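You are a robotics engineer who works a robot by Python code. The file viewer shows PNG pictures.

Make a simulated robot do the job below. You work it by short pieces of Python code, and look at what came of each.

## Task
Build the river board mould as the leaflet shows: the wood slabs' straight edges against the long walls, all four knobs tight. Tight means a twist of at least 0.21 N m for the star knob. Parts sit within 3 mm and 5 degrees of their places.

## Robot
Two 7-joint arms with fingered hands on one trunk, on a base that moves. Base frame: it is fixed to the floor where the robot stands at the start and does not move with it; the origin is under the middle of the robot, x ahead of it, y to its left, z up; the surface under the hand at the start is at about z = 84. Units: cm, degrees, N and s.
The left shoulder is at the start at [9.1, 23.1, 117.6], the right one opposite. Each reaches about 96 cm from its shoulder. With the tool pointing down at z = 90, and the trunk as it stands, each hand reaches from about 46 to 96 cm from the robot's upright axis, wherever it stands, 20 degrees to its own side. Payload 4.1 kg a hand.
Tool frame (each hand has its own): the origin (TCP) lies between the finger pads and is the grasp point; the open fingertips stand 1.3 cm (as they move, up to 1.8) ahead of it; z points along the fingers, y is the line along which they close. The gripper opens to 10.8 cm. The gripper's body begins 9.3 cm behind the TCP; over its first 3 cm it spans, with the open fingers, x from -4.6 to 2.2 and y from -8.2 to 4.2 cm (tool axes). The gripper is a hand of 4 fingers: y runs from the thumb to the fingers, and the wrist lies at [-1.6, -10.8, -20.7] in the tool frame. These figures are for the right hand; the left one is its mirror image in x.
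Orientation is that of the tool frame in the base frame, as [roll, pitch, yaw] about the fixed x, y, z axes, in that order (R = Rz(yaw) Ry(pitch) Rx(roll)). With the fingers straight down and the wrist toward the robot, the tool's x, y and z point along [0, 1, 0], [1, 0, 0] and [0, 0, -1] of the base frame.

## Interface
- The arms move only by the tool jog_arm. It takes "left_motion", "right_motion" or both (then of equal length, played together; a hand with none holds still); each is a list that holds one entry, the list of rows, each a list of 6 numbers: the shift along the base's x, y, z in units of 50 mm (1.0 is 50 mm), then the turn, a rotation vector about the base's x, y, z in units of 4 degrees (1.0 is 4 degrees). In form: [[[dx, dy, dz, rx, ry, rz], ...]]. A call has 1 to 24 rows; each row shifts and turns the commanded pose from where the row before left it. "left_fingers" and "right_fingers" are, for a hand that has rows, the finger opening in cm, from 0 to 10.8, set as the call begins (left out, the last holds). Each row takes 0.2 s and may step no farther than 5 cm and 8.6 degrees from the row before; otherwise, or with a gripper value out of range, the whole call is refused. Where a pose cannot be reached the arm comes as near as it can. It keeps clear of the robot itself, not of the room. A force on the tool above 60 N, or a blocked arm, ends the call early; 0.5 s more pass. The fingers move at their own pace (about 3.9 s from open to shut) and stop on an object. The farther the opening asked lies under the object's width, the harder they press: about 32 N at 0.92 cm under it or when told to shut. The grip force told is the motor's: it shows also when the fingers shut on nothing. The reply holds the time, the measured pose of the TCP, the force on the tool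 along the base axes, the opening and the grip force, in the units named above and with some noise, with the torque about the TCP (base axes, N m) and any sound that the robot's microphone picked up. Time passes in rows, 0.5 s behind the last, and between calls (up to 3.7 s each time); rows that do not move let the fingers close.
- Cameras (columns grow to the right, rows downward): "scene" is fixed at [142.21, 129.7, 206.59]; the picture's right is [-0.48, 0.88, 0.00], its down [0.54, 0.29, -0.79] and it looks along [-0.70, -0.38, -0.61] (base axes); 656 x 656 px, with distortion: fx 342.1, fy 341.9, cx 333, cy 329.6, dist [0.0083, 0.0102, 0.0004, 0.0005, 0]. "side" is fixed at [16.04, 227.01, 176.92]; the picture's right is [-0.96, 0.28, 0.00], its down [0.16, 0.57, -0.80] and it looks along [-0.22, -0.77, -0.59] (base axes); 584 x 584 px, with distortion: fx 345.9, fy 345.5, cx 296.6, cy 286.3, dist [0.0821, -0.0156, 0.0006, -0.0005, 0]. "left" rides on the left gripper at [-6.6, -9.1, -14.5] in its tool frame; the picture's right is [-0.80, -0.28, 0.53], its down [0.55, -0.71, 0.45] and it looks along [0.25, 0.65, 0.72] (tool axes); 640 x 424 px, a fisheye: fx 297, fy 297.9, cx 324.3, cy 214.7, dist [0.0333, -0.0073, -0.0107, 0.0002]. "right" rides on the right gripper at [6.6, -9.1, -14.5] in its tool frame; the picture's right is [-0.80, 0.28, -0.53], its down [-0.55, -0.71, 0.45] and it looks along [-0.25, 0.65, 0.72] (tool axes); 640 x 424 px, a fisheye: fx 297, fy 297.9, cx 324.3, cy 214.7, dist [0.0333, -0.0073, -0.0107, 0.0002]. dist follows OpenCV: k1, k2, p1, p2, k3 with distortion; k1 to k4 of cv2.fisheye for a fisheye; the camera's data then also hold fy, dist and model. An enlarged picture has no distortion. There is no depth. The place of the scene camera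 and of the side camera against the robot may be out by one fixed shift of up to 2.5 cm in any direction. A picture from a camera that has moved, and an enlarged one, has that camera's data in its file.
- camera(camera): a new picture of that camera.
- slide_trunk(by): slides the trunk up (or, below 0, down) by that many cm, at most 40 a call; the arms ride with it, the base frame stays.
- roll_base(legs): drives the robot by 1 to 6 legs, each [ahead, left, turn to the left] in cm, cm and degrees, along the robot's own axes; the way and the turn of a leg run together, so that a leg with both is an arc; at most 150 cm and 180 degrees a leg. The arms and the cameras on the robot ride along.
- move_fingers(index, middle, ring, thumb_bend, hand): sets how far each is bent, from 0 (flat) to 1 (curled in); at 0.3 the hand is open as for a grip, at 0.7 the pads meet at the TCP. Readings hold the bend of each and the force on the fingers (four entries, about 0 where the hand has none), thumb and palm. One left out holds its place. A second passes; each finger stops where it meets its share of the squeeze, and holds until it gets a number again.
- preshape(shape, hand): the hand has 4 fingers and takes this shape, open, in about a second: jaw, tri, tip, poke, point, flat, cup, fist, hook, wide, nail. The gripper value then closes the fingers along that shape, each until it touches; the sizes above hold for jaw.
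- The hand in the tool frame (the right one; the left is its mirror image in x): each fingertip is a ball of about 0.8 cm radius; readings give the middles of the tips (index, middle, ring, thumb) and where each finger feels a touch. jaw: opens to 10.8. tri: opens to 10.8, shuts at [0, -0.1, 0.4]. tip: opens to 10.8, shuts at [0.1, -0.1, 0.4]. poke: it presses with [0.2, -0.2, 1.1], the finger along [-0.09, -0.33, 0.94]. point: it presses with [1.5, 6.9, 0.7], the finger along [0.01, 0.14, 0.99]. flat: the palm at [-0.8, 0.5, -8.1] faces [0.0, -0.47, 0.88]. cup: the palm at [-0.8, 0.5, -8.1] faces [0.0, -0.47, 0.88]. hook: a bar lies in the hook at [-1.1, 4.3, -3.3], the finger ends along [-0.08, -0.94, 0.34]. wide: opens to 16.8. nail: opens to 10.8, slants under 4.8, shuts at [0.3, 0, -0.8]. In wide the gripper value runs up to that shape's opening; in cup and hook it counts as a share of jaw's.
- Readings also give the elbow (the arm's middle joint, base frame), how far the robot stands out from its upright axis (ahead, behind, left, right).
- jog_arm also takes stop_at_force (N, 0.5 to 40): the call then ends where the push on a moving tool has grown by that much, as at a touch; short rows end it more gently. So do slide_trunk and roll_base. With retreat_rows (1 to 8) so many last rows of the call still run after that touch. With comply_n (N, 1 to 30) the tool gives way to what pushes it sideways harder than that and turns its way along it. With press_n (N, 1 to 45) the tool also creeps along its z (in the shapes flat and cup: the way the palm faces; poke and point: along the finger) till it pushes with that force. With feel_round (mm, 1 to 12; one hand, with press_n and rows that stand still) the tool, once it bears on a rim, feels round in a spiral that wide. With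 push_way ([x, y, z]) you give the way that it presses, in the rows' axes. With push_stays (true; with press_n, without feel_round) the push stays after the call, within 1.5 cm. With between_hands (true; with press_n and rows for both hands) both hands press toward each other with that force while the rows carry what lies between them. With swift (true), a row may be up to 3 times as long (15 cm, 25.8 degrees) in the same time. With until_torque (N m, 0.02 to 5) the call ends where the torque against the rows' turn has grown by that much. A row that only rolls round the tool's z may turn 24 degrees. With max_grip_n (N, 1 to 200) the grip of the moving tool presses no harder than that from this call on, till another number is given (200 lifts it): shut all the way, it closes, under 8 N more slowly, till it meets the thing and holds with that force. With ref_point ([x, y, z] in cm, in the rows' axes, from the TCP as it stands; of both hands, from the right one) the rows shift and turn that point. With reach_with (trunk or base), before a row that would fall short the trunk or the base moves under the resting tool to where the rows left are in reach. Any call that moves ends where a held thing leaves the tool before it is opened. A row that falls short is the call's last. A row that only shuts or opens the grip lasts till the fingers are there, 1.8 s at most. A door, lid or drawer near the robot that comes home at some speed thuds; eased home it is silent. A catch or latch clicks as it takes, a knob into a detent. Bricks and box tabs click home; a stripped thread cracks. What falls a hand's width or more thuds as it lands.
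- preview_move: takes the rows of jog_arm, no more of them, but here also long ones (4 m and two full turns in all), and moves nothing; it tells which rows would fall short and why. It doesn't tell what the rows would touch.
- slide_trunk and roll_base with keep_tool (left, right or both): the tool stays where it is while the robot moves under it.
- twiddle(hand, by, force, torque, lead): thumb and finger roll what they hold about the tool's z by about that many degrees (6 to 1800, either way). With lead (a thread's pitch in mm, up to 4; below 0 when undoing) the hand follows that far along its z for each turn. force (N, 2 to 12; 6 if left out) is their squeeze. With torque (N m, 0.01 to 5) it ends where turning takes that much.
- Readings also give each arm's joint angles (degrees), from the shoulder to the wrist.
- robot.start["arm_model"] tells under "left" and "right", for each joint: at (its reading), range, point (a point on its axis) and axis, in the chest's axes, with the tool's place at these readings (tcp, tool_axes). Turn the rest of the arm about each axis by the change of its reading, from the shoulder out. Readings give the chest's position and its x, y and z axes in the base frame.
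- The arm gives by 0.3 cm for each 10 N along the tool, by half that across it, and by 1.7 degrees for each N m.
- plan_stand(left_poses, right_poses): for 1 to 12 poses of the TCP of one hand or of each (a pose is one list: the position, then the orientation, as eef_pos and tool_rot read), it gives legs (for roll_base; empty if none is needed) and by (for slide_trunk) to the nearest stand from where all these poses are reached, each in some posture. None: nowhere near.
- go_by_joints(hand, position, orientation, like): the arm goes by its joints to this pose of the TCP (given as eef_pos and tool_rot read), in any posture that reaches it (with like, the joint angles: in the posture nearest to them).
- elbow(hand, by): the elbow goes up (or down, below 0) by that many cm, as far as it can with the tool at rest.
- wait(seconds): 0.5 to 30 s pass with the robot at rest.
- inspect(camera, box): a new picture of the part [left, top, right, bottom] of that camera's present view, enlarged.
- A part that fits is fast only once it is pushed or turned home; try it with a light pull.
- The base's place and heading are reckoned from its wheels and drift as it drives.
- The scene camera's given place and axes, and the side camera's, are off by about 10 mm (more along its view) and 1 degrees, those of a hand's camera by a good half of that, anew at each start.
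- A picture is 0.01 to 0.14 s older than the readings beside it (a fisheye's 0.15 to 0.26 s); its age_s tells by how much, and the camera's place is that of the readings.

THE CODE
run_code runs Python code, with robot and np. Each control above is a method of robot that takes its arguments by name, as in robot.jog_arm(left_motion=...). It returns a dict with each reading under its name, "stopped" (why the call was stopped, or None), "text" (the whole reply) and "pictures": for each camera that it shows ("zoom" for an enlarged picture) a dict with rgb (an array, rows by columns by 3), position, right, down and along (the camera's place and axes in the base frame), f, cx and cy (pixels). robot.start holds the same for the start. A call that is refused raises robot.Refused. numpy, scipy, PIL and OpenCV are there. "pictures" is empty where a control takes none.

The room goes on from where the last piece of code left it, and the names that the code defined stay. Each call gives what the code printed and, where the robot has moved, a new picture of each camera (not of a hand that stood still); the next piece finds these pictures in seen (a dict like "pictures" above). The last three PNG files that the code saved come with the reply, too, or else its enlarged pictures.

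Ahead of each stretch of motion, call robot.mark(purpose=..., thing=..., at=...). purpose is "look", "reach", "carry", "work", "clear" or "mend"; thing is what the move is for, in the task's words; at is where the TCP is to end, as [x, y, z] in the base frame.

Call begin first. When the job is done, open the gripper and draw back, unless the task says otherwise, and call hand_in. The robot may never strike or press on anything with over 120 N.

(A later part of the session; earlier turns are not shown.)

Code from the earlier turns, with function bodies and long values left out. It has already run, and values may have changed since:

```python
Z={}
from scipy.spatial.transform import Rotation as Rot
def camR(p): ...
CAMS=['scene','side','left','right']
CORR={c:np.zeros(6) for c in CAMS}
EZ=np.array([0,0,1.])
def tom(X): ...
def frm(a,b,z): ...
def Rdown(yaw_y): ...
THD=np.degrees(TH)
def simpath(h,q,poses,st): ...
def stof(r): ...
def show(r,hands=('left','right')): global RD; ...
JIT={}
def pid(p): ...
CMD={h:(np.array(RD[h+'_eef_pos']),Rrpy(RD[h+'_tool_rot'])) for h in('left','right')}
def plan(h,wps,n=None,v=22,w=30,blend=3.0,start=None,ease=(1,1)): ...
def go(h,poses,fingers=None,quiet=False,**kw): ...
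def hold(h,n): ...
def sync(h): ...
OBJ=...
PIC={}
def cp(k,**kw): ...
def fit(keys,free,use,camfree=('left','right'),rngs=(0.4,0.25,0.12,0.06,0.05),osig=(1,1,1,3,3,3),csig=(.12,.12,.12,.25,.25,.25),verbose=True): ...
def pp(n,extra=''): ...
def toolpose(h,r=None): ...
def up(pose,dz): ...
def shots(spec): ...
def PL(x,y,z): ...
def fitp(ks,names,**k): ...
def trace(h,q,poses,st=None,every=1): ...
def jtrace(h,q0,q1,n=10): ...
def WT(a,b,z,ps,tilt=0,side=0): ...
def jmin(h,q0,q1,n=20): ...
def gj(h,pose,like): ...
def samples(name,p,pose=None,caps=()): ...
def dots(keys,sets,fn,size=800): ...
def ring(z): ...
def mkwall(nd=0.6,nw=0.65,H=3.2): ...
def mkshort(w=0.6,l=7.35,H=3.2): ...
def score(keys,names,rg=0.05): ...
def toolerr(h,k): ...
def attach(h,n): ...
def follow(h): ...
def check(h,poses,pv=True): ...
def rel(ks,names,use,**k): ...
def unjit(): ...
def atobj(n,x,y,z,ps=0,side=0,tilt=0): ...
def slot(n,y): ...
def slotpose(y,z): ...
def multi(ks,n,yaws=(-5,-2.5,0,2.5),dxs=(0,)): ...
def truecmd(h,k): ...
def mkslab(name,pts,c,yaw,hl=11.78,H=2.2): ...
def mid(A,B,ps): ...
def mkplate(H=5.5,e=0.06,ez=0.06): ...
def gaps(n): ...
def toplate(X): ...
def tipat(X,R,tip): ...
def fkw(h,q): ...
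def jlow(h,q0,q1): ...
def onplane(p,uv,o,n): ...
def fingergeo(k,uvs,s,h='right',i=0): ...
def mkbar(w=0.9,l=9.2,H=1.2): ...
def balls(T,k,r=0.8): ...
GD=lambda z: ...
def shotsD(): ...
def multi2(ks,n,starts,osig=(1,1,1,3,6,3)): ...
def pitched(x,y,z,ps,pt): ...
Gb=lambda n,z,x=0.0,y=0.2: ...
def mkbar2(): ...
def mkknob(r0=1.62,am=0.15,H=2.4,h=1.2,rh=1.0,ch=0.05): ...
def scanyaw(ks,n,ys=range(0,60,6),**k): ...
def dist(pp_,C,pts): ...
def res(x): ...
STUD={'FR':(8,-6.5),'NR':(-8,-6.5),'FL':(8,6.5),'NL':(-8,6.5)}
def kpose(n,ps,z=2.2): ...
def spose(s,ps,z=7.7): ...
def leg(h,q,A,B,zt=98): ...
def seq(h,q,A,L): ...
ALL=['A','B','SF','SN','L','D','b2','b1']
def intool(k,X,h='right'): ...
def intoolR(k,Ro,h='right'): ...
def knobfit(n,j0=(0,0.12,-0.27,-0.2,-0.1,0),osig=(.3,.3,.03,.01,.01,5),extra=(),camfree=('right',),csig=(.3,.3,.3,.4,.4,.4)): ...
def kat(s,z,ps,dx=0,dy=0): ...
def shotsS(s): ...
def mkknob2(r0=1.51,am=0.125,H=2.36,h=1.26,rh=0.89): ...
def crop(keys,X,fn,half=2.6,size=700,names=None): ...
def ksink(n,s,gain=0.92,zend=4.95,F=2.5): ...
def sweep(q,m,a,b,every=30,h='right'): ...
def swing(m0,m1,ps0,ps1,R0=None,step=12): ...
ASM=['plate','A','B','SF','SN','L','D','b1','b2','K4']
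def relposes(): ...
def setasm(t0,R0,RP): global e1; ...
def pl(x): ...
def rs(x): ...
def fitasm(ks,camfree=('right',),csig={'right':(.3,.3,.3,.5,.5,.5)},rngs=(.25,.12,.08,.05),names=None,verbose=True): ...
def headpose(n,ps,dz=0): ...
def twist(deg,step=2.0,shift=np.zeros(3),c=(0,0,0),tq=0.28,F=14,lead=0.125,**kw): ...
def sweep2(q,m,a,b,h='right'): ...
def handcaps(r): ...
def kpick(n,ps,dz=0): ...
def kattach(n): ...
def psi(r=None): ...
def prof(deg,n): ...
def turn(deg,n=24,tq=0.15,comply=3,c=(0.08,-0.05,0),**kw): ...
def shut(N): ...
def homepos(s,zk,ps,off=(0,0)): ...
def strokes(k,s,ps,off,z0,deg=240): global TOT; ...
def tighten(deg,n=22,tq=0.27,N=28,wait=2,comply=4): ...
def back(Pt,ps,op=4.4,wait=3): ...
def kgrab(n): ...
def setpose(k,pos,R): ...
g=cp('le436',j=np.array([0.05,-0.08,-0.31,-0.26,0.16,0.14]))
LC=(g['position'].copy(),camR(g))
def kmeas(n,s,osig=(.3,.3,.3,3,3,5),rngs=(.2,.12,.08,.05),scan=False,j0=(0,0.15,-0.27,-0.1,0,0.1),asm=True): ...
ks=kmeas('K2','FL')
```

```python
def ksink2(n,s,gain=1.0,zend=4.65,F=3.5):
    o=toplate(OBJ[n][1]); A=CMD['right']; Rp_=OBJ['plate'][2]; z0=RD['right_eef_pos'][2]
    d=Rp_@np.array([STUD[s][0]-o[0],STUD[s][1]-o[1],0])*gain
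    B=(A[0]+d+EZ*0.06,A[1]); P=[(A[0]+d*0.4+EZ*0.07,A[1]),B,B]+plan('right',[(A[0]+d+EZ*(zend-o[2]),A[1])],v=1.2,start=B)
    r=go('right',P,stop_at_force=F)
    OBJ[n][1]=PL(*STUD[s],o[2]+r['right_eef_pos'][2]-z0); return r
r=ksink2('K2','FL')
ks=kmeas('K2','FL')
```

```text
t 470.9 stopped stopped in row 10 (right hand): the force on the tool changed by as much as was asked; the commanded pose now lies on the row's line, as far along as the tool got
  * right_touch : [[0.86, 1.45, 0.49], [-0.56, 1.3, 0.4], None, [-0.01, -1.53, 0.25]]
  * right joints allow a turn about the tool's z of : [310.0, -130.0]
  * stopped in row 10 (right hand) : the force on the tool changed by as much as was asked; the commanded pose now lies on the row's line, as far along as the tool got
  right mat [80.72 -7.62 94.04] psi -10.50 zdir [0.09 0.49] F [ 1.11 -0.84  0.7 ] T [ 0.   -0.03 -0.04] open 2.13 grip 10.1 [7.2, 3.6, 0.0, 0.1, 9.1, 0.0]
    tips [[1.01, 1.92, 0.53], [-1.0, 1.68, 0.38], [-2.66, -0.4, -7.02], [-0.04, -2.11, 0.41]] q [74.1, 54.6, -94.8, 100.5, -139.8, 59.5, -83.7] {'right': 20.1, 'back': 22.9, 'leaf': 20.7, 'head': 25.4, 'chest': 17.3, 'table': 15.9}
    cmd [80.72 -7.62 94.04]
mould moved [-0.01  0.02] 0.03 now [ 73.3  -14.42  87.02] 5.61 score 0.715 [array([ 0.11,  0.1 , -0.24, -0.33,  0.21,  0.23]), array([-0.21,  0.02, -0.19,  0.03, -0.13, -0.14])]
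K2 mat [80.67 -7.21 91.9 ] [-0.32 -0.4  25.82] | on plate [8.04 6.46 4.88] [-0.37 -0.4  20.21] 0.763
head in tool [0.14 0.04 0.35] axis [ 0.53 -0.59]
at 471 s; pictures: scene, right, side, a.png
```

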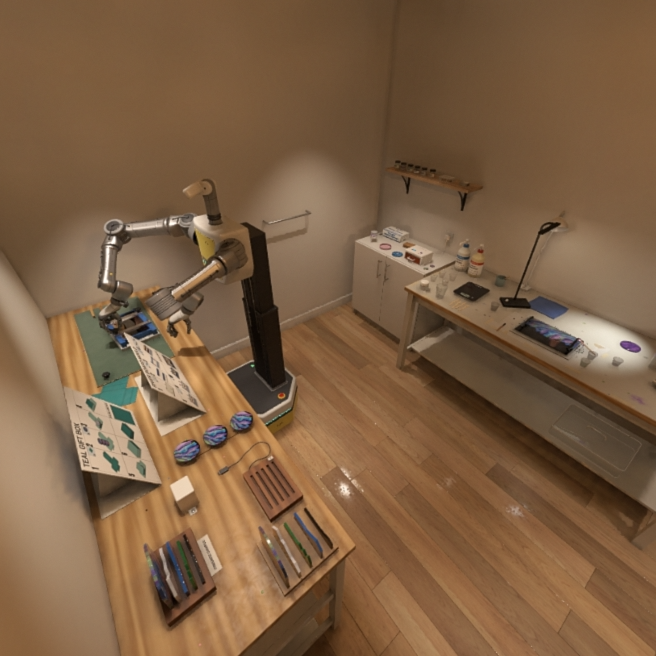

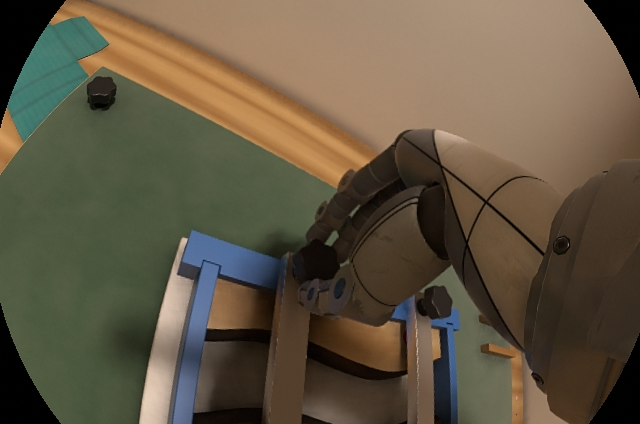

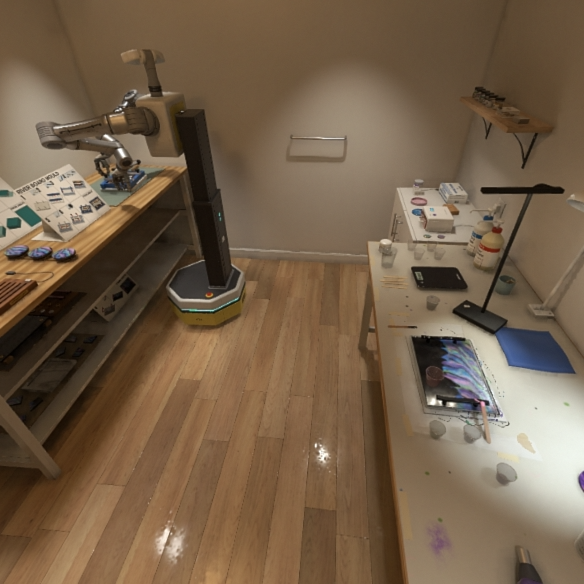

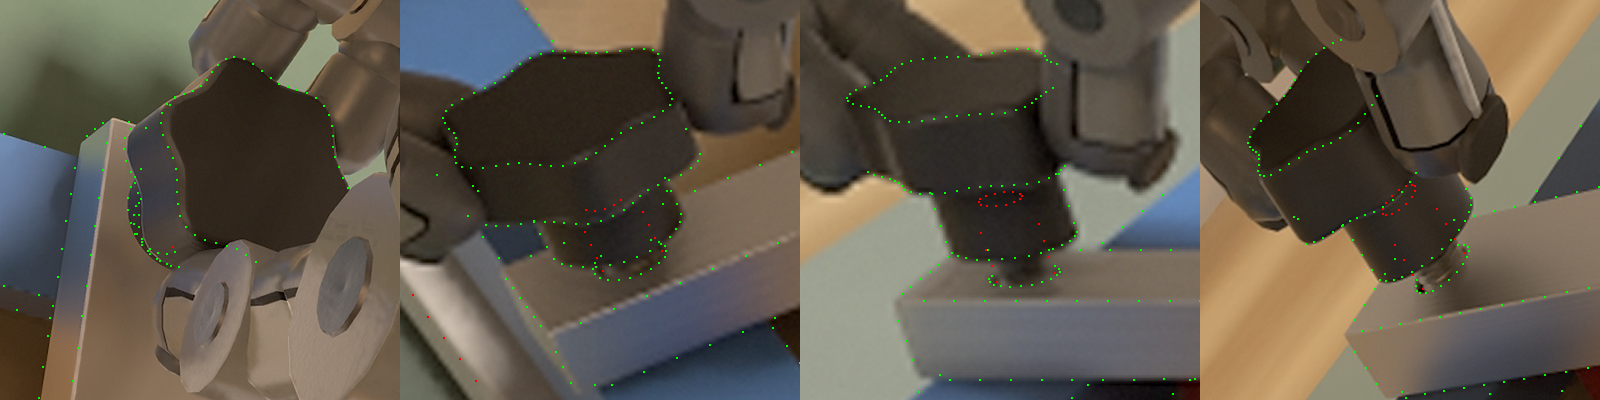

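```python
print(robot.preview_move(right_motion=[[[0,0,0,0,0,-d/4] for d in prof(276,24)]])['text'][:200])
robot.mark(purpose='work',thing='third star knob',at=up(CMD['right'],-0.5)[0].round(1).tolist())
def homepos(s,zk,ps,off=(0,0)): return PL(*STUD[s],zk+2.14)-Rdown(ps+THD)@np.array([0.08,-0.05,0])+frm(off[0],off[1],0)
print(tom(homepos('FL',4.88,-10.5)))
r,TOT=turn(276)
if not r['stopped']: print(strokes(1,'FL',-10.5,(0.12,-0.2),4.88,276),TOT)
OBJ['K2'][1]=PL(*STUD['FL'],4.88-TOT/360*0.125)
ks=kmeas('K2','FL',scan=True,j0=(0.1,0.1,-0.15,0.0,-0.1,0.0))
```

```text
every row is in reach
right fingertips at the last pose, as now bent (base frame): [[72.0, -36.1, 93.6], [73.4, -37.5, 93.7], [73.4, -40.3, 101.1], [70.3, -39.9, 93.8]]
[80.67 -7.26 94.04]
t 476.2 stopped None
  * right_touch : [[0.94, 1.29, 0.43], [-0.47, 1.27, 0.39], None, [0.02, -1.73, 0.25]]
  * right joints allow a turn about the tool's z of : [30.0, -320.0]
  right mat [80.87 -7.38 93.96] psi 73.51 zdir [-0.91 -0.25] F [ 4.79 -0.05  1.6 ] T [0.04 0.01 0.03] open 1.98 grip 10.6 [7.3, 4.3, 0.0, 0.0, 9.5, 0.0]
    tips [[0.95, 1.79, 0.48], [-1.04, 1.6, 0.46], [-2.66, -0.4, -7.02], [-0.06, -2.24, 0.33]] q [38.2, 46.7, -40.2, 73.9, -89.7, 62.2, 122.7] {'right': 18.0, 'back': 22.3, 'leaf': 25.6, 'head': 31.2, 'chest': 16.7, 'table': 14.9}
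turned 275.9930187326461
t 483.2 stopped None
  * right joints allow a turn about the tool's z of : [310.0, -130.0]
  right mat [80.71 -7.07 93.95] psi -10.10 zdir [-0.05 -0.3 ] F [-0.28 -0.12  0.5 ] T [ 0.03 -0.01 -0.01] open 4.45 grip 0.0 [0.1, 0.0, 0.2, 0.0, 0.1, 0.1]
    tips [[0.98, 3.02, 0.53], [-1.01, 3.03, 0.44], [-2.67, -0.78, -6.02], [-0.25, -3.04, 0.27]] q [80.1, 52.2, -103.3, 100.1, -139.0, 56.9, -78.1] {'right': 22.3, 'back': 23.0, 'leaf': 20.3, 'head': 24.0, 'chest': 16.6, 'table': 15.9}
stud in tool [-0.29  0.09  6.93]
t 484.9 stopped None
  * right_touch : [[0.68, 1.13, 0.54], [-0.69, 1.49, 0.4], None, [-0.13, -1.7, 0.3]]
  * right joints allow a turn about the tool's z of : [310.0, -130.0]
  right mat [80.73 -7.06 93.93] psi -10.40 zdir [ 0.1  -0.02] F [0.07 0.35 0.2 ] T [-0.   -0.02  0.02] open 2.5 grip 10.5 [4.2, 3.8, 0.1, 0.0, 8.2, 0.1]
    tips [[1.02, 1.63, 0.51], [-0.98, 1.85, 0.39], [-2.66, -0.78, -6.5], [-0.08, -2.32, 0.33]] q [80.0, 52.1, -103.2, 100.1, -139.0, 57.0, -77.9] {'right': 22.3, 'back': 23.0, 'leaf': 20.2, 'head': 24.0, 'chest': 16.6, 'table': 15.8}
t 490.1 stopped None
  * right_touch : [[0.73, 1.31, 0.44], [-0.7, 1.44, 0.45], None, [-0.24, -1.59, 0.29]]
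  * right joints allow a turn about the tool's z of : [30.0, -360.0]
  right mat [80.47 -7.23 93.92] psi 73.71 zdir [-1.13 -0.3 ] F [-2.13  2.25 -0.8 ] T [ 0.03 -0.04  0.06] open 2.49 grip 10.0 [6.5, 4.8, 0.0, 0.0, 7.9, 0.1]
    tips [[1.0, 1.67, 0.39], [-0.91, 1.82, 0.39], [-2.74, -0.32, -7.15], [-0.08, -2.26, 0.33]] q [43.0, 51.5, -52.9, 74.6, -80.2, 54.4, 121.8] {'right': 16.6, 'back': 22.9, 'leaf': 25.5, 'head': 30.7, 'chest': 17.6, 'table': 15.6}
turned 275.8895281734633
True 551.8825469061094
mould moved [-0.07  0.  ] 0.04 now [ 73.23 -14.42  87.02] 5.66 score 0.716 [array([ 0.11,  0.12, -0.21, -0.3 ,  0.19,  0.23]), array([ 0.09,  0.17,  0.04,  0.78, -0.53, -1.68])]
K2 mat [80.56 -7.19 91.73] [-0.42 -0.34 22.1 ] | on plate [8.   6.47 4.71] [-0.47 -0.35 16.44] [0.861, 0.888, 1.058, 1.109, 0.861, 0.873]
K2 mat [80.57 -7.19 91.73] [-0.65 -0.15 21.87] | on plate [8.01 6.47 4.71] [-0.7  -0.15 16.21] 0.738
head in tool [-0.07 -0.02  0.38] axis [ 1.16 -0.18]
at 490 s; pictures: scene, right, side, a.png
```

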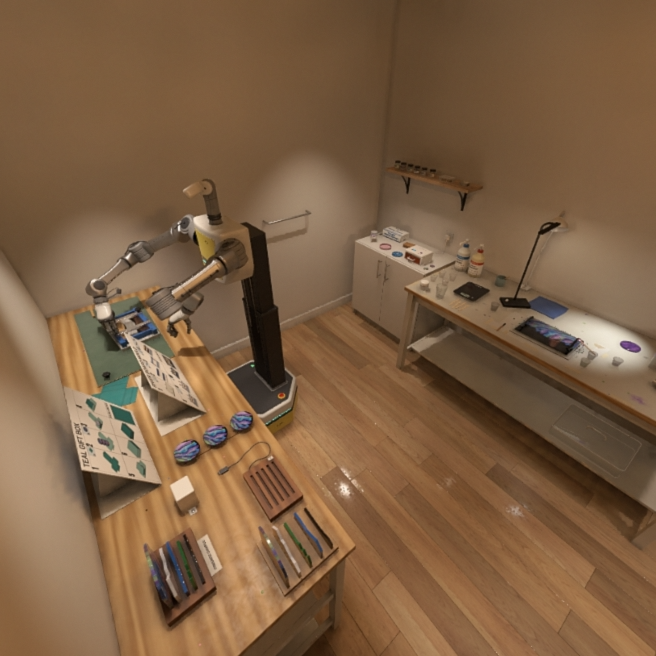

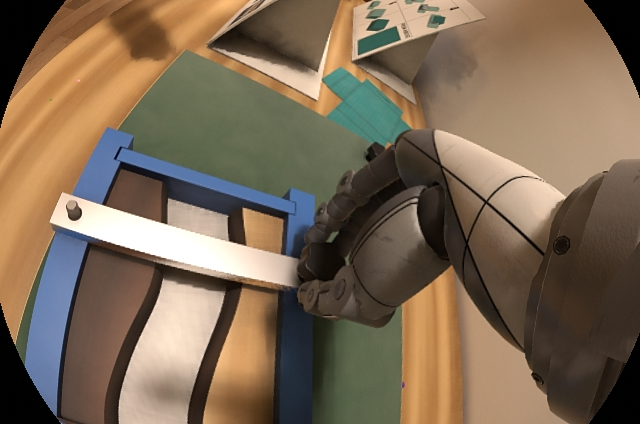

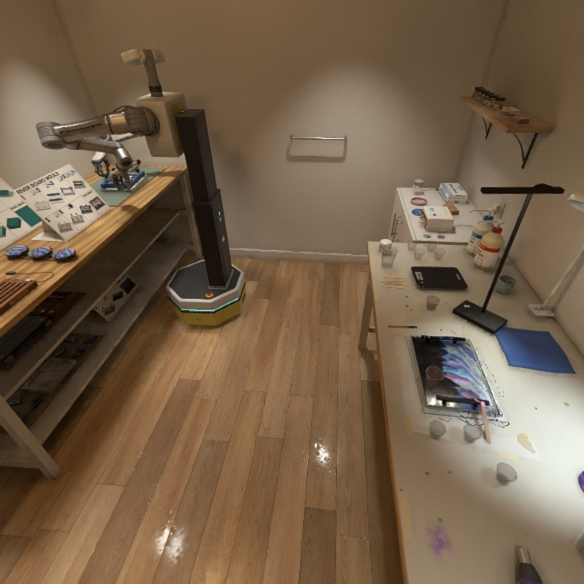

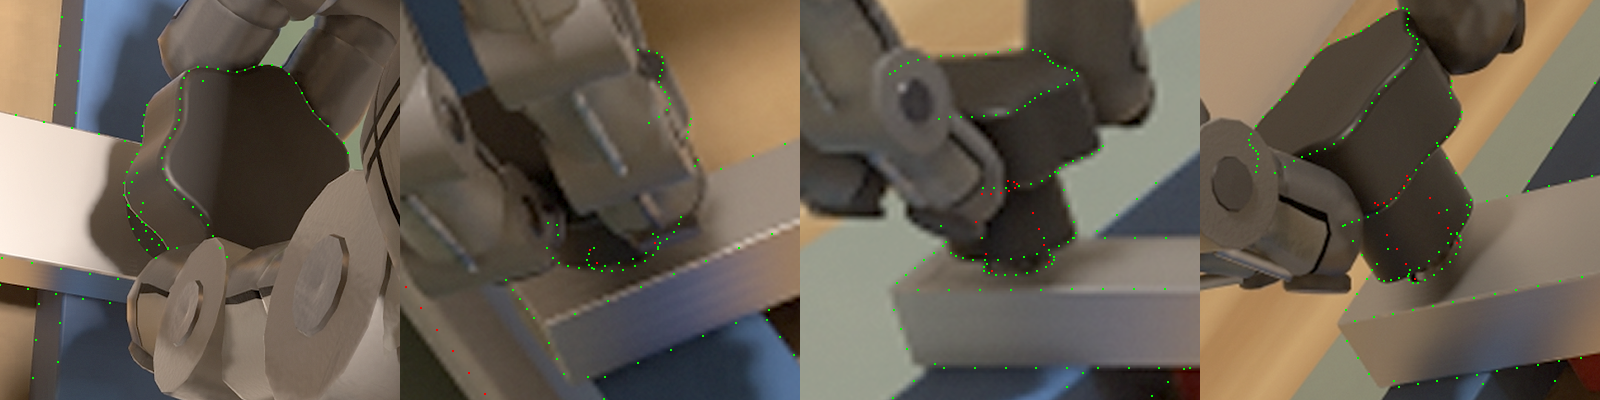

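```python
print(strokes(3,'FL',-10.5,(0.08,-0.3),4.88,276),TOT)
OBJ['K2'][1]=PL(*STUD['FL'],4.88-TOT/360*0.125)
ks=kmeas('K2','FL',scan=True,j0=(0.1,0.1,-0.05,0.4,-0.3,-0.8))
```

```text
t 496.4 stopped None
  * right joints allow a turn about the tool's z of : [310.0, -120.0]
  right mat [80.8  -7.96 93.66] psi -10.30 zdir [ 0.13 -0.43] F [ 0.89 -0.06  0.2 ] T [-0.01 -0.04  0.03] open 4.47 grip 0.1 [0.1, 0.0, 0.1, 0.1, 0.0, 0.0]
    tips [[1.03, 2.97, 0.44], [-0.87, 3.02, 0.33], [-2.75, -0.81, -6.0], [-0.19, -2.99, 0.27]] q [79.9, 52.6, -103.5, 99.5, -138.9, 56.4, -78.6] {'right': 22.0, 'back': 22.7, 'leaf': 20.8, 'head': 24.1, 'chest': 16.7, 'table': 15.7}
stud in tool [ 0.46 -0.25  6.64]
t 498.3 stopped None
  * right_touch : [[1.0, 1.11, 0.35], [-0.46, 0.83, 0.38], None, [-0.17, -1.74, 0.35]]
  * right joints allow a turn about the tool's z of : [310.0, -120.0]
  right mat [81.   -8.01 93.83] psi -10.50 zdir [ 0.12 -0.43] F [ 0.02 -2.38  0.1 ] T [ 0.01  0.02 -0.04] open 2.2 grip 6.9 [4.1, 2.9, 0.0, 0.0, 6.6, 0.0]
    tips [[0.94, 1.72, 0.39], [-1.0, 1.09, 0.43], [-2.75, -0.72, -6.63], [-0.21, -2.49, 0.23]] q [79.9, 52.6, -103.4, 99.5, -138.9, 56.4, -78.5] {'right': 22.0, 'back': 22.7, 'leaf': 20.8, 'head': 24.1, 'chest': 16.7, 'table': 15.7}
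t 503.6 stopped None
  * right_touch : [[0.91, 0.95, 0.43], [-0.56, 0.89, 0.38], None, [-0.12, -1.91, 0.29]]
  * right joints allow a turn about the tool's z of : [30.0, -360.0]
  right mat [81.1  -7.07 93.72] psi 73.70 zdir [ 0.33 -0.3 ] F [ 5.3  -3.09  1.  ] T [ 0.   -0.01  0.03] open 1.86 grip 9.9 [4.3, 5.4, 0.0, 0.0, 9.0, 0.1]
    tips [[1.05, 1.59, 0.55], [-0.87, 1.09, 0.5], [-2.73, -0.5, -7.11], [-0.21, -2.49, 0.23]] q [43.6, 51.4, -53.7, 74.4, -80.4, 53.0, 121.5] {'right': 16.6, 'back': 22.5, 'leaf': 25.4, 'head': 30.6, 'chest': 17.6, 'table': 15.5}
turned 275.80279251546057
t 510.6 stopped None
  * right joints allow a turn about the tool's z of : [300.0, -130.0]
  right mat [80.46 -7.41 93.77] psi -10.60 zdir [-0.16  0.23] F [-0.81 -0.66  0.8 ] T [-0.    0.01 -0.02] open 4.45 grip 0.0 [0.1, 0.0, 0.0, 0.1, 0.1, 0.0]
    tips [[0.94, 2.9, 0.54], [-0.84, 3.01, 0.4], [-2.71, -0.72, -6.13], [-0.26, -3.02, 0.27]] q [80.7, 52.3, -104.4, 100.1, -138.6, 56.1, -77.1] {'right': 22.3, 'back': 23.1, 'leaf': 20.5, 'head': 23.9, 'chest': 16.6, 'table': 15.7}
stud in tool [-0.01  0.18  6.75]
t 512.3 stopped None
  * right_touch : [[0.58, 1.51, 0.39], [-0.72, 1.21, 0.34], None, [0.01, -1.54, 0.29]]
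  * right joints allow a turn about the tool's z of : [300.0, -130.0]
  right mat [80.51 -7.39 93.75] psi -10.70 zdir [-0.36  0.27] F [ 0.61 -0.94 -0.5 ] T [0.   0.   0.04] open 2.64 grip 7.5 [2.9, 2.3, 0.0, 0.0, 4.9, 0.0]
    tips [[0.89, 1.97, 0.41], [-1.02, 1.81, 0.43], [-2.68, -0.72, -6.52], [-0.08, -2.25, 0.25]] q [80.7, 52.2, -104.4, 100.0, -138.6, 56.1, -77.1] {'right': 22.4, 'back': 23.0, 'leaf': 20.4, 'head': 23.9, 'chest': 16.6, 'table': 15.7}
t 517.5 stopped None
  * right_touch : [[0.75, 1.43, 0.46], [-0.66, 1.31, 0.38], None, [-0.02, -1.58, 0.34]]
  * right joints allow a turn about the tool's z of : [30.0, -360.0]
  right mat [80.69 -7.28 93.79] psi 73.21 zdir [-0.98 -0.12] F [1.67 2.76 0.4 ] T [0.03 0.   0.05] open 2.2 grip 10.4 [5.7, 5.3, 0.0, 0.0, 8.1, 0.0]
    tips [[0.97, 1.83, 0.53], [-0.95, 1.74, 0.33], [-2.76, -0.54, -6.98], [-0.08, -2.25, 0.25]] q [43.8, 52.0, -54.6, 74.5, -79.1, 53.2, 121.9] {'right': 16.6, 'back': 22.7, 'leaf': 25.5, 'head': 30.6, 'chest': 17.7, 'table': 15.5}
turned 276.0951132542746
t 523.8 stopped None
  * right joints allow a turn about the tool's z of : [310.0, -120.0]
  right mat [80.42 -7.53 93.73] psi -10.40 zdir [-0.25 -0.26] F [ 0.39 -0.16  0.4 ] T [-0.02 -0.01  0.01] open 4.19 grip 0.1 [0.0, 0.0, 0.0, 0.0, 0.0, 0.1]
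    tips [[0.98, 2.9, 0.55], [-0.9, 2.96, 0.51], [-2.67, -0.8, -5.95], [-0.23, -3.05, 0.29]] q [80.7, 52.1, -104.6, 99.9, -138.8, 56.1, -77.4] {'right': 22.4, 'back': 23.0, 'leaf': 20.5, 'head': 23.9, 'chest': 16.6, 'table': 15.6}
stud in tool [0.11 0.2  6.71]
t 525.5 stopped None
  * right_touch : [[0.91, 1.37, 0.61], [-0.78, 1.28, 0.32], None, [-0.24, -1.61, 0.25]]
  * right joints allow a turn about the tool's z of : [310.0, -120.0]
  right mat [80.57 -7.66 93.63] psi -10.40 zdir [-0.13 -0.18] F [ 2.55 -0.67  0.9 ] T [-0.04 -0.03 -0.04] open 2.12 grip 10.0 [7.8, 3.3, 0.0, 0.0, 9.3, 0.0]
    tips [[1.03, 1.78, 0.55], [-0.96, 1.71, 0.35], [-2.71, -0.86, -6.61], [-0.12, -2.18, 0.29]] q [80.7, 52.1, -104.6, 99.9, -138.8, 56.2, -77.3] {'right': 22.4, 'back': 22.9, 'leaf': 20.5, 'head': 23.9, 'chest': 16.6, 'table': 15.5}
t 530.8 stopped None
  * right_touch : [[0.92, 1.34, 0.47], [-0.57, 1.29, 0.34], None, [-0.14, -1.59, 0.25]]
  * right joints allow a turn about the tool's z of : [30.0, -360.0]
  right mat [80.81 -7.15 93.55] psi 73.71 zdir [-0.83 -0.7 ] F [ 3.27 -0.04  0.4 ] T [ 0.04 -0.03  0.03] open 1.98 grip 9.8 [7.5, 4.0, 0.0, 0.0, 9.8, 0.0]
    tips [[0.96, 1.8, 0.51], [-0.96, 1.71, 0.35], [-2.8, -0.42, -7.13], [-0.12, -2.18, 0.29]] q [44.5, 51.9, -55.6, 74.3, -79.1, 52.9, 121.7] {'right': 16.7, 'back': 22.5, 'leaf': 25.4, 'head': 30.5, 'chest': 17.6, 'table': 15.6}
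turned 275.8902255536652
True 1379.6706782295098
mould moved [-0.09  0.04] 0.12 now [ 73.14 -14.37  87.02] 5.78 score 0.73 [array([ 0.11,  0.07, -0.25, -0.36,  0.22,  0.24]), array([-0.02,  0.  , -0.06,  0.13, -0.14, -0.8 ])]
K2 mat [80.46 -7.14 91.44] [-0.98  0.1  44.19] | on plate [8.01 6.46 4.42] [-1.03  0.12 38.4 ] [1.109, 0.907, 0.908, 0.916, 0.9, 1.148]
K2 mat [80.46 -7.14 91.43] [-0.81  0.41 43.87] | on plate [8.01 6.46 4.41] [-0.86  0.43 38.09] 0.738
head in tool [ 0.34 -0.01  0.39] axis [ 0.88 -0.15]
at 531 s; pictures: scene, right, side, a.png
```

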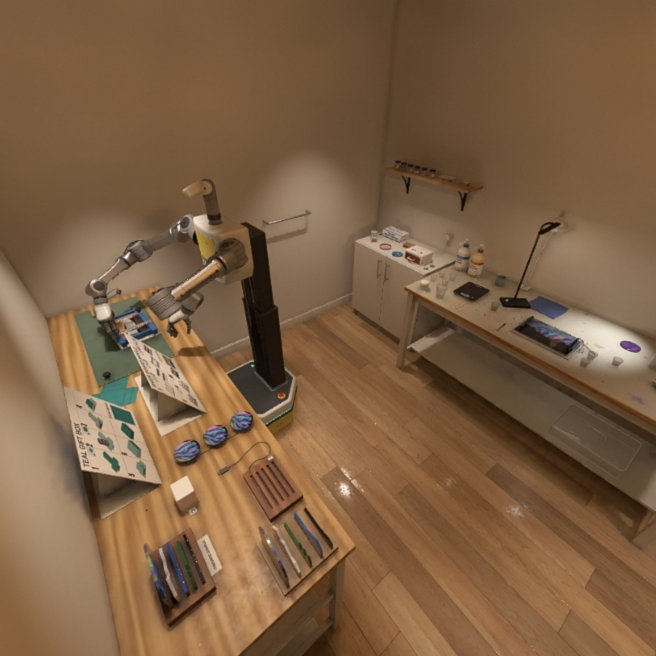

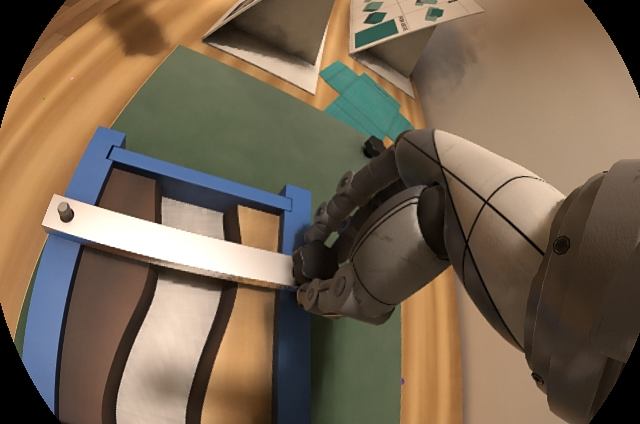

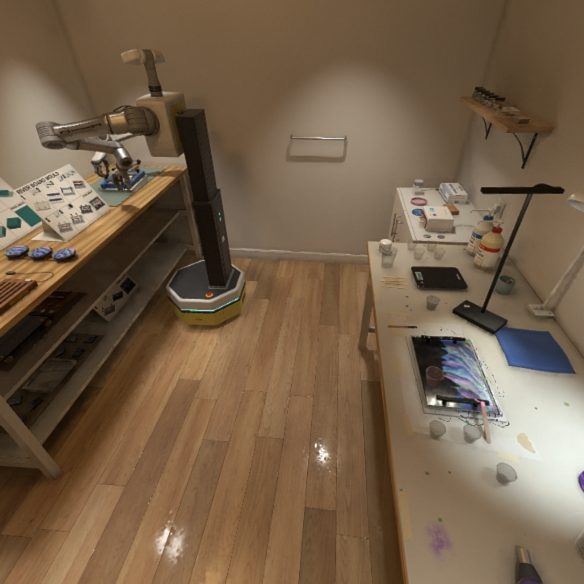

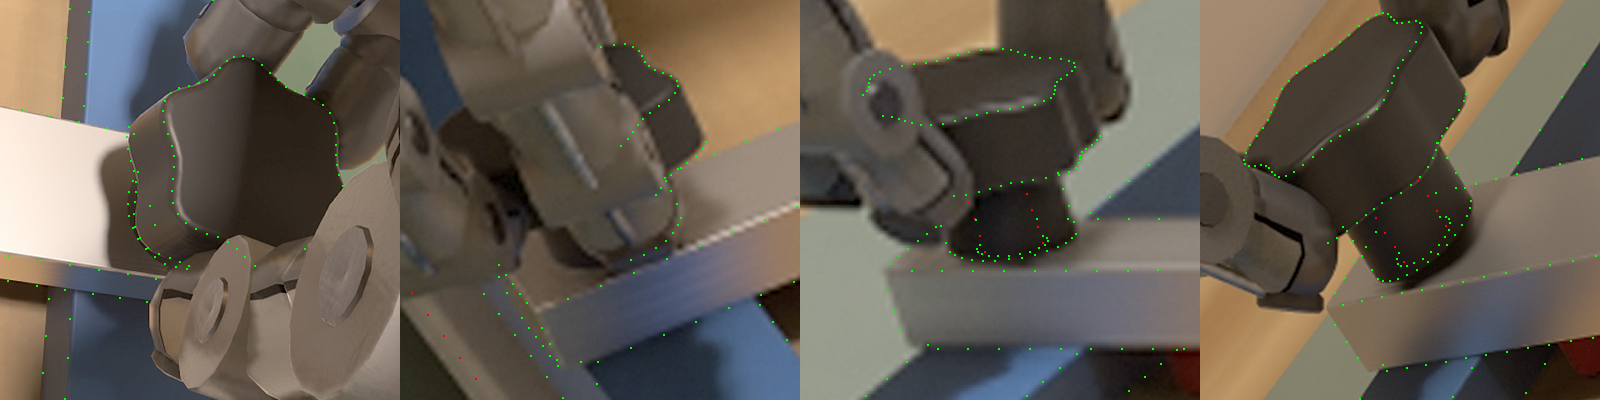

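```python
def laststroke(n,s,ps,off):
    global TOT
    r=back(homepos(s,4.40,ps,off),ps)
    p,R=toolpose('right'); c=(PL(*STUD[s],0)+frm(*off,0)-p)@Rdown(ps+THD); c=np.array([c[0]-0.08,c[1]+0.05,0]); print('off',c)
    d=Rdown(ps+THD)@c*0.7 if np.linalg.norm(c)>0.2 else np.zeros(3)
    r=robot.jog_arm(right_motion=[[[*(d/10).tolist(),0,0,0]]*2+[[0]*6]*5],right_fingers=0,max_grip_n=24,comply_n=2); show(r,('right',)); sync('right')
    f=r['right_finger forces']
    if min(f[0],f[1])<2: return r
    r,d=tighten(200,n=24,wait=0,N=24,tq=0.22,comply=3); TOT+=d; print(TOT); return r
r=laststroke('K2','FL',-10.5,(0.05,-0.25))
OBJ['K2'][1]=PL(*STUD['FL'],4.35)
ks=kmeas('K2','FL',scan=True,j0=(0.0,0.25,-0.2,0.1,0.1,0))
```

```text
t 537.0 stopped None
  * right joints allow a turn about the tool's z of : [300.0, -130.0]
  right mat [80.46 -7.47 93.64] psi -10.10 zdir [ 0.03 -0.41] F [-0.12  0.28  0.3 ] T [-0.01  0.02 -0.01] open 4.37 grip 0.1 [0.0, 0.0, 0.0, 0.1, 0.1, 0.0]
    tips [[0.86, 3.03, 0.51], [-0.9, 2.97, 0.5], [-2.66, -0.66, -6.02], [-0.24, -3.18, 0.28]] q [81.0, 51.9, -105.1, 100.2, -139.3, 56.3, -76.8] {'right': 22.5, 'back': 23.1, 'leaf': 20.5, 'head': 23.8, 'chest': 16.5, 'table': 15.6}
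off [0.05 0.07 0.  ]
t 539.9 stopped None
  * left_mean force : [-0.09, 0.15, 0.11]
  * right_mean force : [0.32, -2.06, 0.17]
  * right_touch : [[0.84, 1.41, 0.48], [-0.64, 1.12, 0.35], None, [0.13, -1.67, 0.2]]
  * right joints allow a turn about the tool's z of : [300.0, -130.0]
  right mat [80.46 -7.54 93.64] psi -10.20 zdir [ 0.24 -0.35] F [ 0.42 -3.08  0.9 ] T [-0.01 -0.06  0.  ] open 2.03 grip 23.9 [12.3, 9.6, 0.0, 0.0, 19.8, 0.1]
    tips [[1.02, 1.87, 0.57], [-0.89, 1.5, 0.4], [-2.69, -0.52, -7.08], [-0.02, -2.1, 0.2]] q [80.9, 52.0, -105.1, 100.2, -139.4, 56.3, -76.6] {'right': 22.4, 'back': 23.0, 'leaf': 20.6, 'head': 23.9, 'chest': 16.6, 'table': 15.6}
t 544.8 stopped stopped in row 21 (right hand): the torque grew by the amount asked; the commanded pose is now the measured one
  * right_touch : [[0.88, 1.29, 0.45], [-0.55, 1.11, 0.38], None, [0.09, -1.6, 0.29]]
  * right joints allow a turn about the tool's z of : [140.0, -290.0]
  * stopped in row 21 (right hand) : the torque grew by the amount asked; the commanded pose is now the measured one
  right mat [80.41 -7.01 93.54] psi 182.10 zdir [-0.2  -0.01] F [1.63 1.55 1.8 ] T [-0.01 -0.02  0.13] open 1.87 grip 23.8 [13.1, 8.6, 0.0, 0.0, 22.0, 0.1]
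    tips [[1.03, 1.71, 0.55], [-0.89, 1.5, 0.4], [-2.69, -0.52, -7.08], [-0.02, -2.1, 0.2]] q [65.7, 29.9, -73.4, 37.8, -84.4, 106.4, 19.1] {'right': 33.0, 'back': 11.0, 'leaf': 24.3, 'head': 23.9, 'chest': 12.6, 'table': 15.4}
turned 167.70157080350384
1547.3722490330138
mould moved [ 0.01 -0.02] 0.05 now [ 73.16 -14.39  87.02] 5.84 score 0.725 [array([ 0.11,  0.08, -0.26, -0.36,  0.19,  0.16]), array([ 0.11,  0.36, -0.06,  0.37,  0.06, -0.12])]
K2 mat [80.54 -7.17 91.36] [-0.7  -1.53 56.02] | on plate [8.07 6.44 4.34] [-0.74 -1.5  50.18] [0.808, 0.81, 0.81, 0.81, 1.227, 1.112]
K2 mat [80.53 -7.17 91.36] [-0.61 -1.3  56.3 ] | on plate [8.06 6.44 4.34] [-0.65 -1.27 50.46] 0.732
head in tool [0.4  0.07 0.36] axis [0.67 1.75]
at 545 s; pictures: scene, right, side, a.png
```

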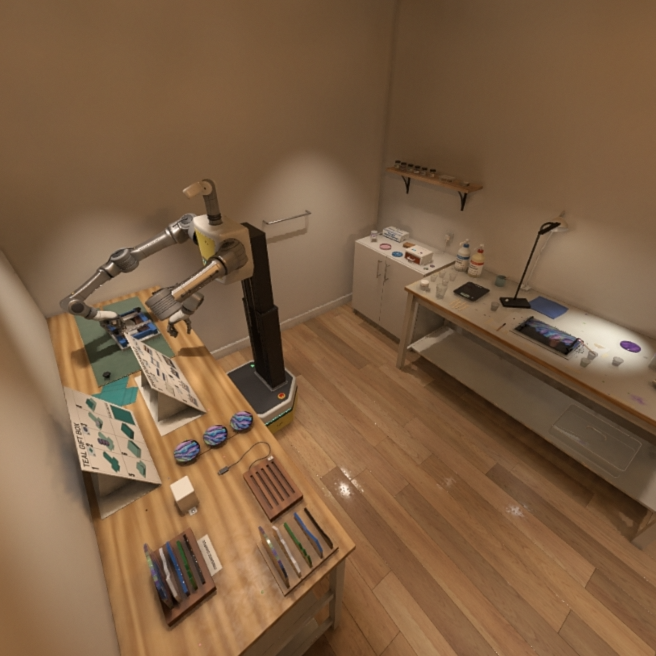

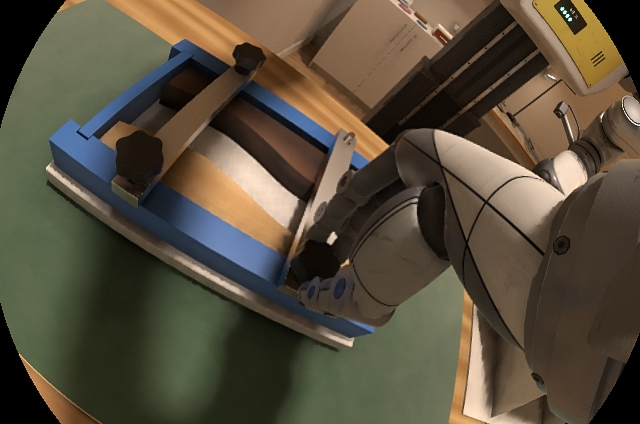

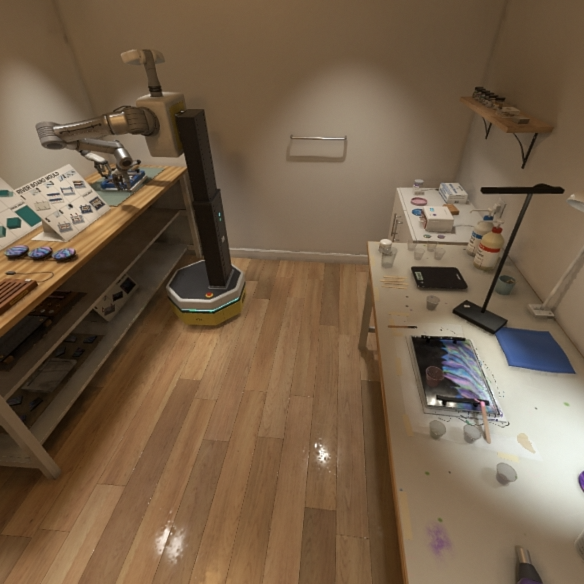

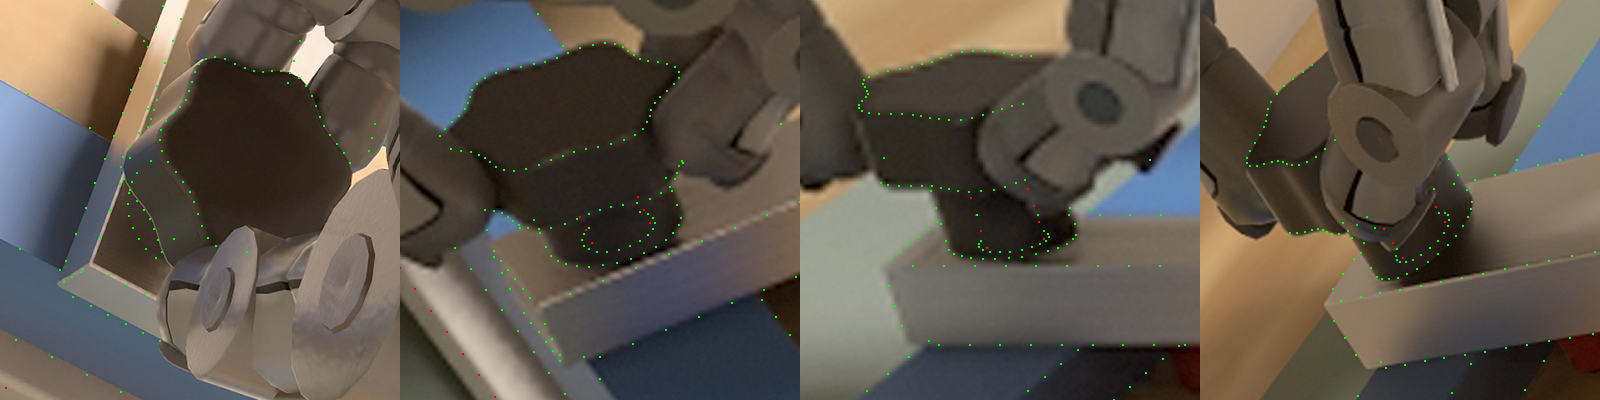

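```python
r=twist(28,1.2,c=(0.2,-0.1,0),tq=0.19,F=12,lead=0,fingers=0,max_grip_n=28)
ks=kmeas('K2','FL',j0=(0.1,0.35,-0.1,0.3,0.1,-0.1),osig=(.1,.1,.3,1,1,8),scan=True)
```

```text
t 546.8 stopped stopped in row 5 (right hand): the torque grew by the amount asked; the commanded pose is now the measured one
  * right_touch : [[0.77, 1.27, 0.42], [-0.82, 1.03, 0.31], None, [0.13, -1.57, 0.25]]
  * right joints allow a turn about the tool's z of : [130.0, -300.0]
  * stopped in row 5 (right hand) : the torque grew by the amount asked; the commanded pose is now the measured one
  right mat [80.42 -7.   93.54] psi 178.20 zdir [-0.1  0.1] F [2.01 1.16 1.  ] T [ 0.01 -0.02  0.27] open 1.86 grip 27.6 [16.3, 10.2, 0.0, 0.0, 26.7, 0.0]
    tips [[0.92, 1.71, 0.39], [-1.11, 1.46, 0.38], [-2.69, -0.52, -7.08], [-0.02, -2.1, 0.2]] q [65.2, 30.3, -72.4, 37.7, -83.2, 105.8, 22.3] {'right': 32.7, 'back': 11.0, 'leaf': 25.0, 'head': 24.0, 'chest': 12.7, 'table': 15.5}
    cmd [80.42 -7.   93.54]
mould moved [-0.01  0.01] 0.0 now [ 73.14 -14.38  87.02] 5.84 score 0.724 [array([ 0.1 ,  0.08, -0.27, -0.38,  0.2 ,  0.16]), array([ 0.21,  0.47, -0.11,  0.35,  0.16, -0.07])]
K2 mat [80.53 -7.16 91.36] [ -1.07  -0.12 111.8 ] | on plate [8.08 6.43 4.34] [ -1.07  -0.06 105.96] [0.878, 0.883, 0.881, 1.231, 0.829, 0.844]
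K2 mat [80.5  -7.15 91.36] [ -0.92  -0.52 112.79] | on plate [8.05 6.44 4.34] [ -0.93  -0.47 106.95] 0.736
head in tool [0.53 0.22 0.49] axis [0.54 0.93]
at 547 s; pictures: scene, right, side, a.png
```

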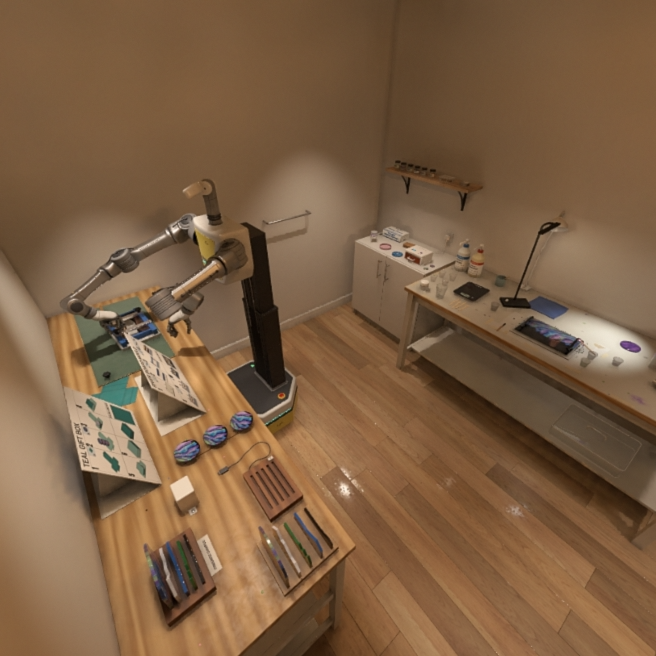

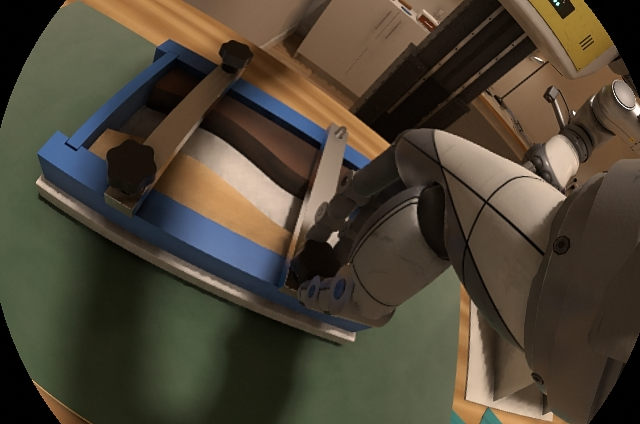

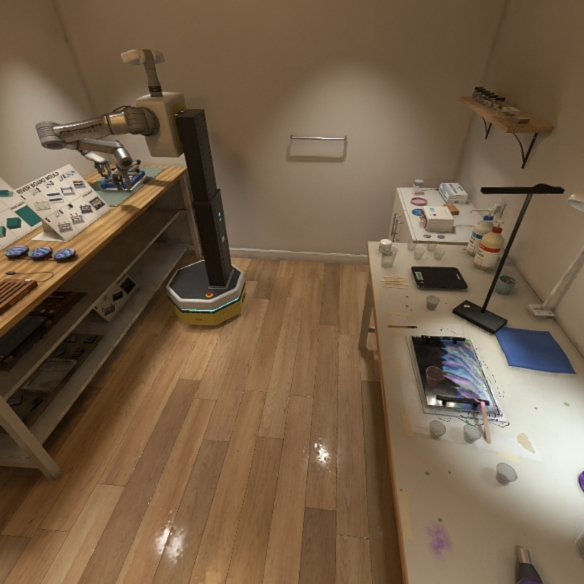

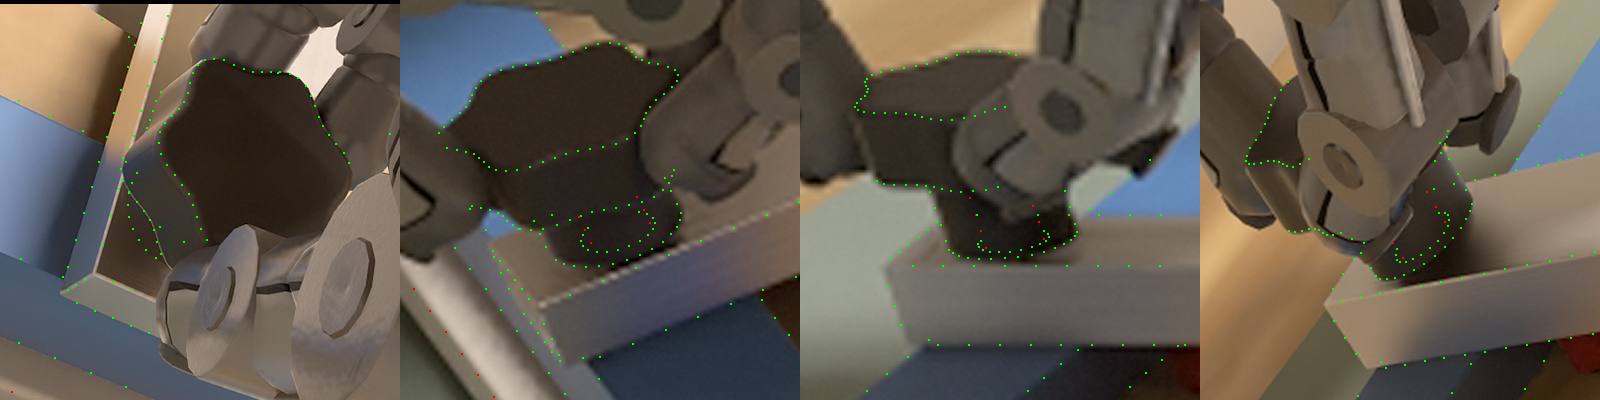

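```python
r=twist(3.6,0.9,c=(0.2,-0.1,0),tq=0.16,F=12,lead=0)
ks=kmeas('K2','FL',j0=(0.1,0.35,-0.1,0.3,0.1,-0.1),osig=(.1,.1,.3,1,1,8))
ASM.append('K2'); st=stof(RD); A=CMD['right']; p0=psi()
def via(A,B,ps0,ps1,f,z):
    X=A[0]+(B[0]-A[0])*f; return (np.r_[X[:2],z],Rdown(ps1+THD))
for pk in (30,40,50):
    B=kpick('K1',pk,3)
    P=plan('right',[up(A,4.5),via(A,B,0,-85,0.15,98),via(A,B,0,5,0.5,97),kpick('K1',pk,8),B],v=18,w=40,blend=1.6)
    q,cl,mg,em,dq=simpath('right',np.array(RD['right_joint angles']),P,st); print(pk,len(P),q.round(0),cl,mg,em,dq)
    q,t=leg('right',q,kpick('K1',pk),spose('NL',-20,7)); print(t)
m=tom(spose('NL',-20,7)[0])
for i in range(2): q=sweep2(q,m,-20,-296); q=sweep2(q,m,-296,-20)
```

```text
t 548.1 stopped None
  * right_touch : [[0.81, 1.3, 0.37], [-0.57, 0.98, 0.45], None, [0.2, -1.69, 0.25]]
  * right joints allow a turn about the tool's z of : [130.0, -300.0]
  right mat [80.4  -6.95 93.51] psi 175.10 zdir [-0.49  0.14] F [2.63 2.51 1.9 ] T [ 0.05 -0.07  0.34] open 1.81 grip 27.9 [16.6, 13.2, 0.1, 0.0, 28.3, 0.1]
    tips [[0.92, 1.71, 0.39], [-0.79, 1.43, 0.48], [-2.69, -0.52, -7.08], [-0.02, -2.22, 0.32]] q [64.6, 30.6, -71.6, 37.6, -82.2, 105.3, 24.8] {'right': 32.4, 'back': 11.1, 'leaf': 25.1, 'head': 24.2, 'chest': 12.7, 'table': 15.3}
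    cmd [80.43 -6.99 93.54]
mould moved [-0. -0.] 0.02 now [ 73.14 -14.38  87.02] 5.86 score 0.723 [array([ 0.1 ,  0.06, -0.26, -0.41,  0.21,  0.15]), array([ 0.14,  0.39, -0.03,  0.43,  0.11, -0.  ])]
K2 mat [80.49 -7.15 91.36] [ -0.93  -0.31 112.36] | on plate [8.05 6.44 4.34] [ -0.93  -0.26 106.5 ] 0.761
head in tool [0.47 0.05 0.36] axis [0.56 1.52]
30 34 [  76.   22.  -98.   48.  -99.   27. -154.] 4.07186388899823 3.9552628484650825 0.011682948475164585 16.57370791605092
cl 4.1 mg 14 e 0.02 dq 19 q [  76.   55. -106.  128. -149.   81.  -53.]
40 34 [  75.   24.  -96.   50.  -90.   25. -172.] 5.733638372808427 0.0 0.6423295635594706 21.729518718087434
cl 5.5 mg 0 e 1.15 dq 0 q [  72.   20.  -98.   45.  -90.   22. -172.]
50 36 [  78.   30.  -96.   59.  -90.   27. -172.] 7.993317899501642 0.0 0.7951045838081705 21.868799326514107
cl 6.4 mg 0 e 7.55 dq 0 q [  68.   27.  -83.   47. -111.   26. -172.]
  -20->-296 err 0.02 margin 0 dq/5deg 6.9 {'right': 10.1, 'back': 24.6, 'leaf': 18.6, 'head': 27.4, 'chest': 13.8, 'table': 13.9} [  15.   59.  -31.  109. -104.   54.  148.]
  -296->-20 err 0.00 margin 0 dq/5deg 6.8 {'right': 10.1, 'back': 24.6, 'leaf': 18.6, 'head': 26.3, 'chest': 13.8, 'table': 14.0} [  71.   57. -100.  128. -149.   83.  -57.]
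  -20->-296 err 0.00 margin 0 dq/5deg 6.9 {'right': 10.1, 'back': 24.6, 'leaf': 18.6, 'head': 26.3, 'chest': 13.8, 'table': 13.9} [  15.   59.  -31.  109. -104.   55.  148.]
  -296->-20 err 0.00 margin 0 dq/5deg 6.8 {'right': 10.1, 'back': 24.6, 'leaf': 18.6, 'head': 26.3, 'chest': 13.8, 'table': 14.0} [  71.   57. -100.  128. -149.   83.  -57.]
at 548 s; pictures: scene, right, side, a.png
```

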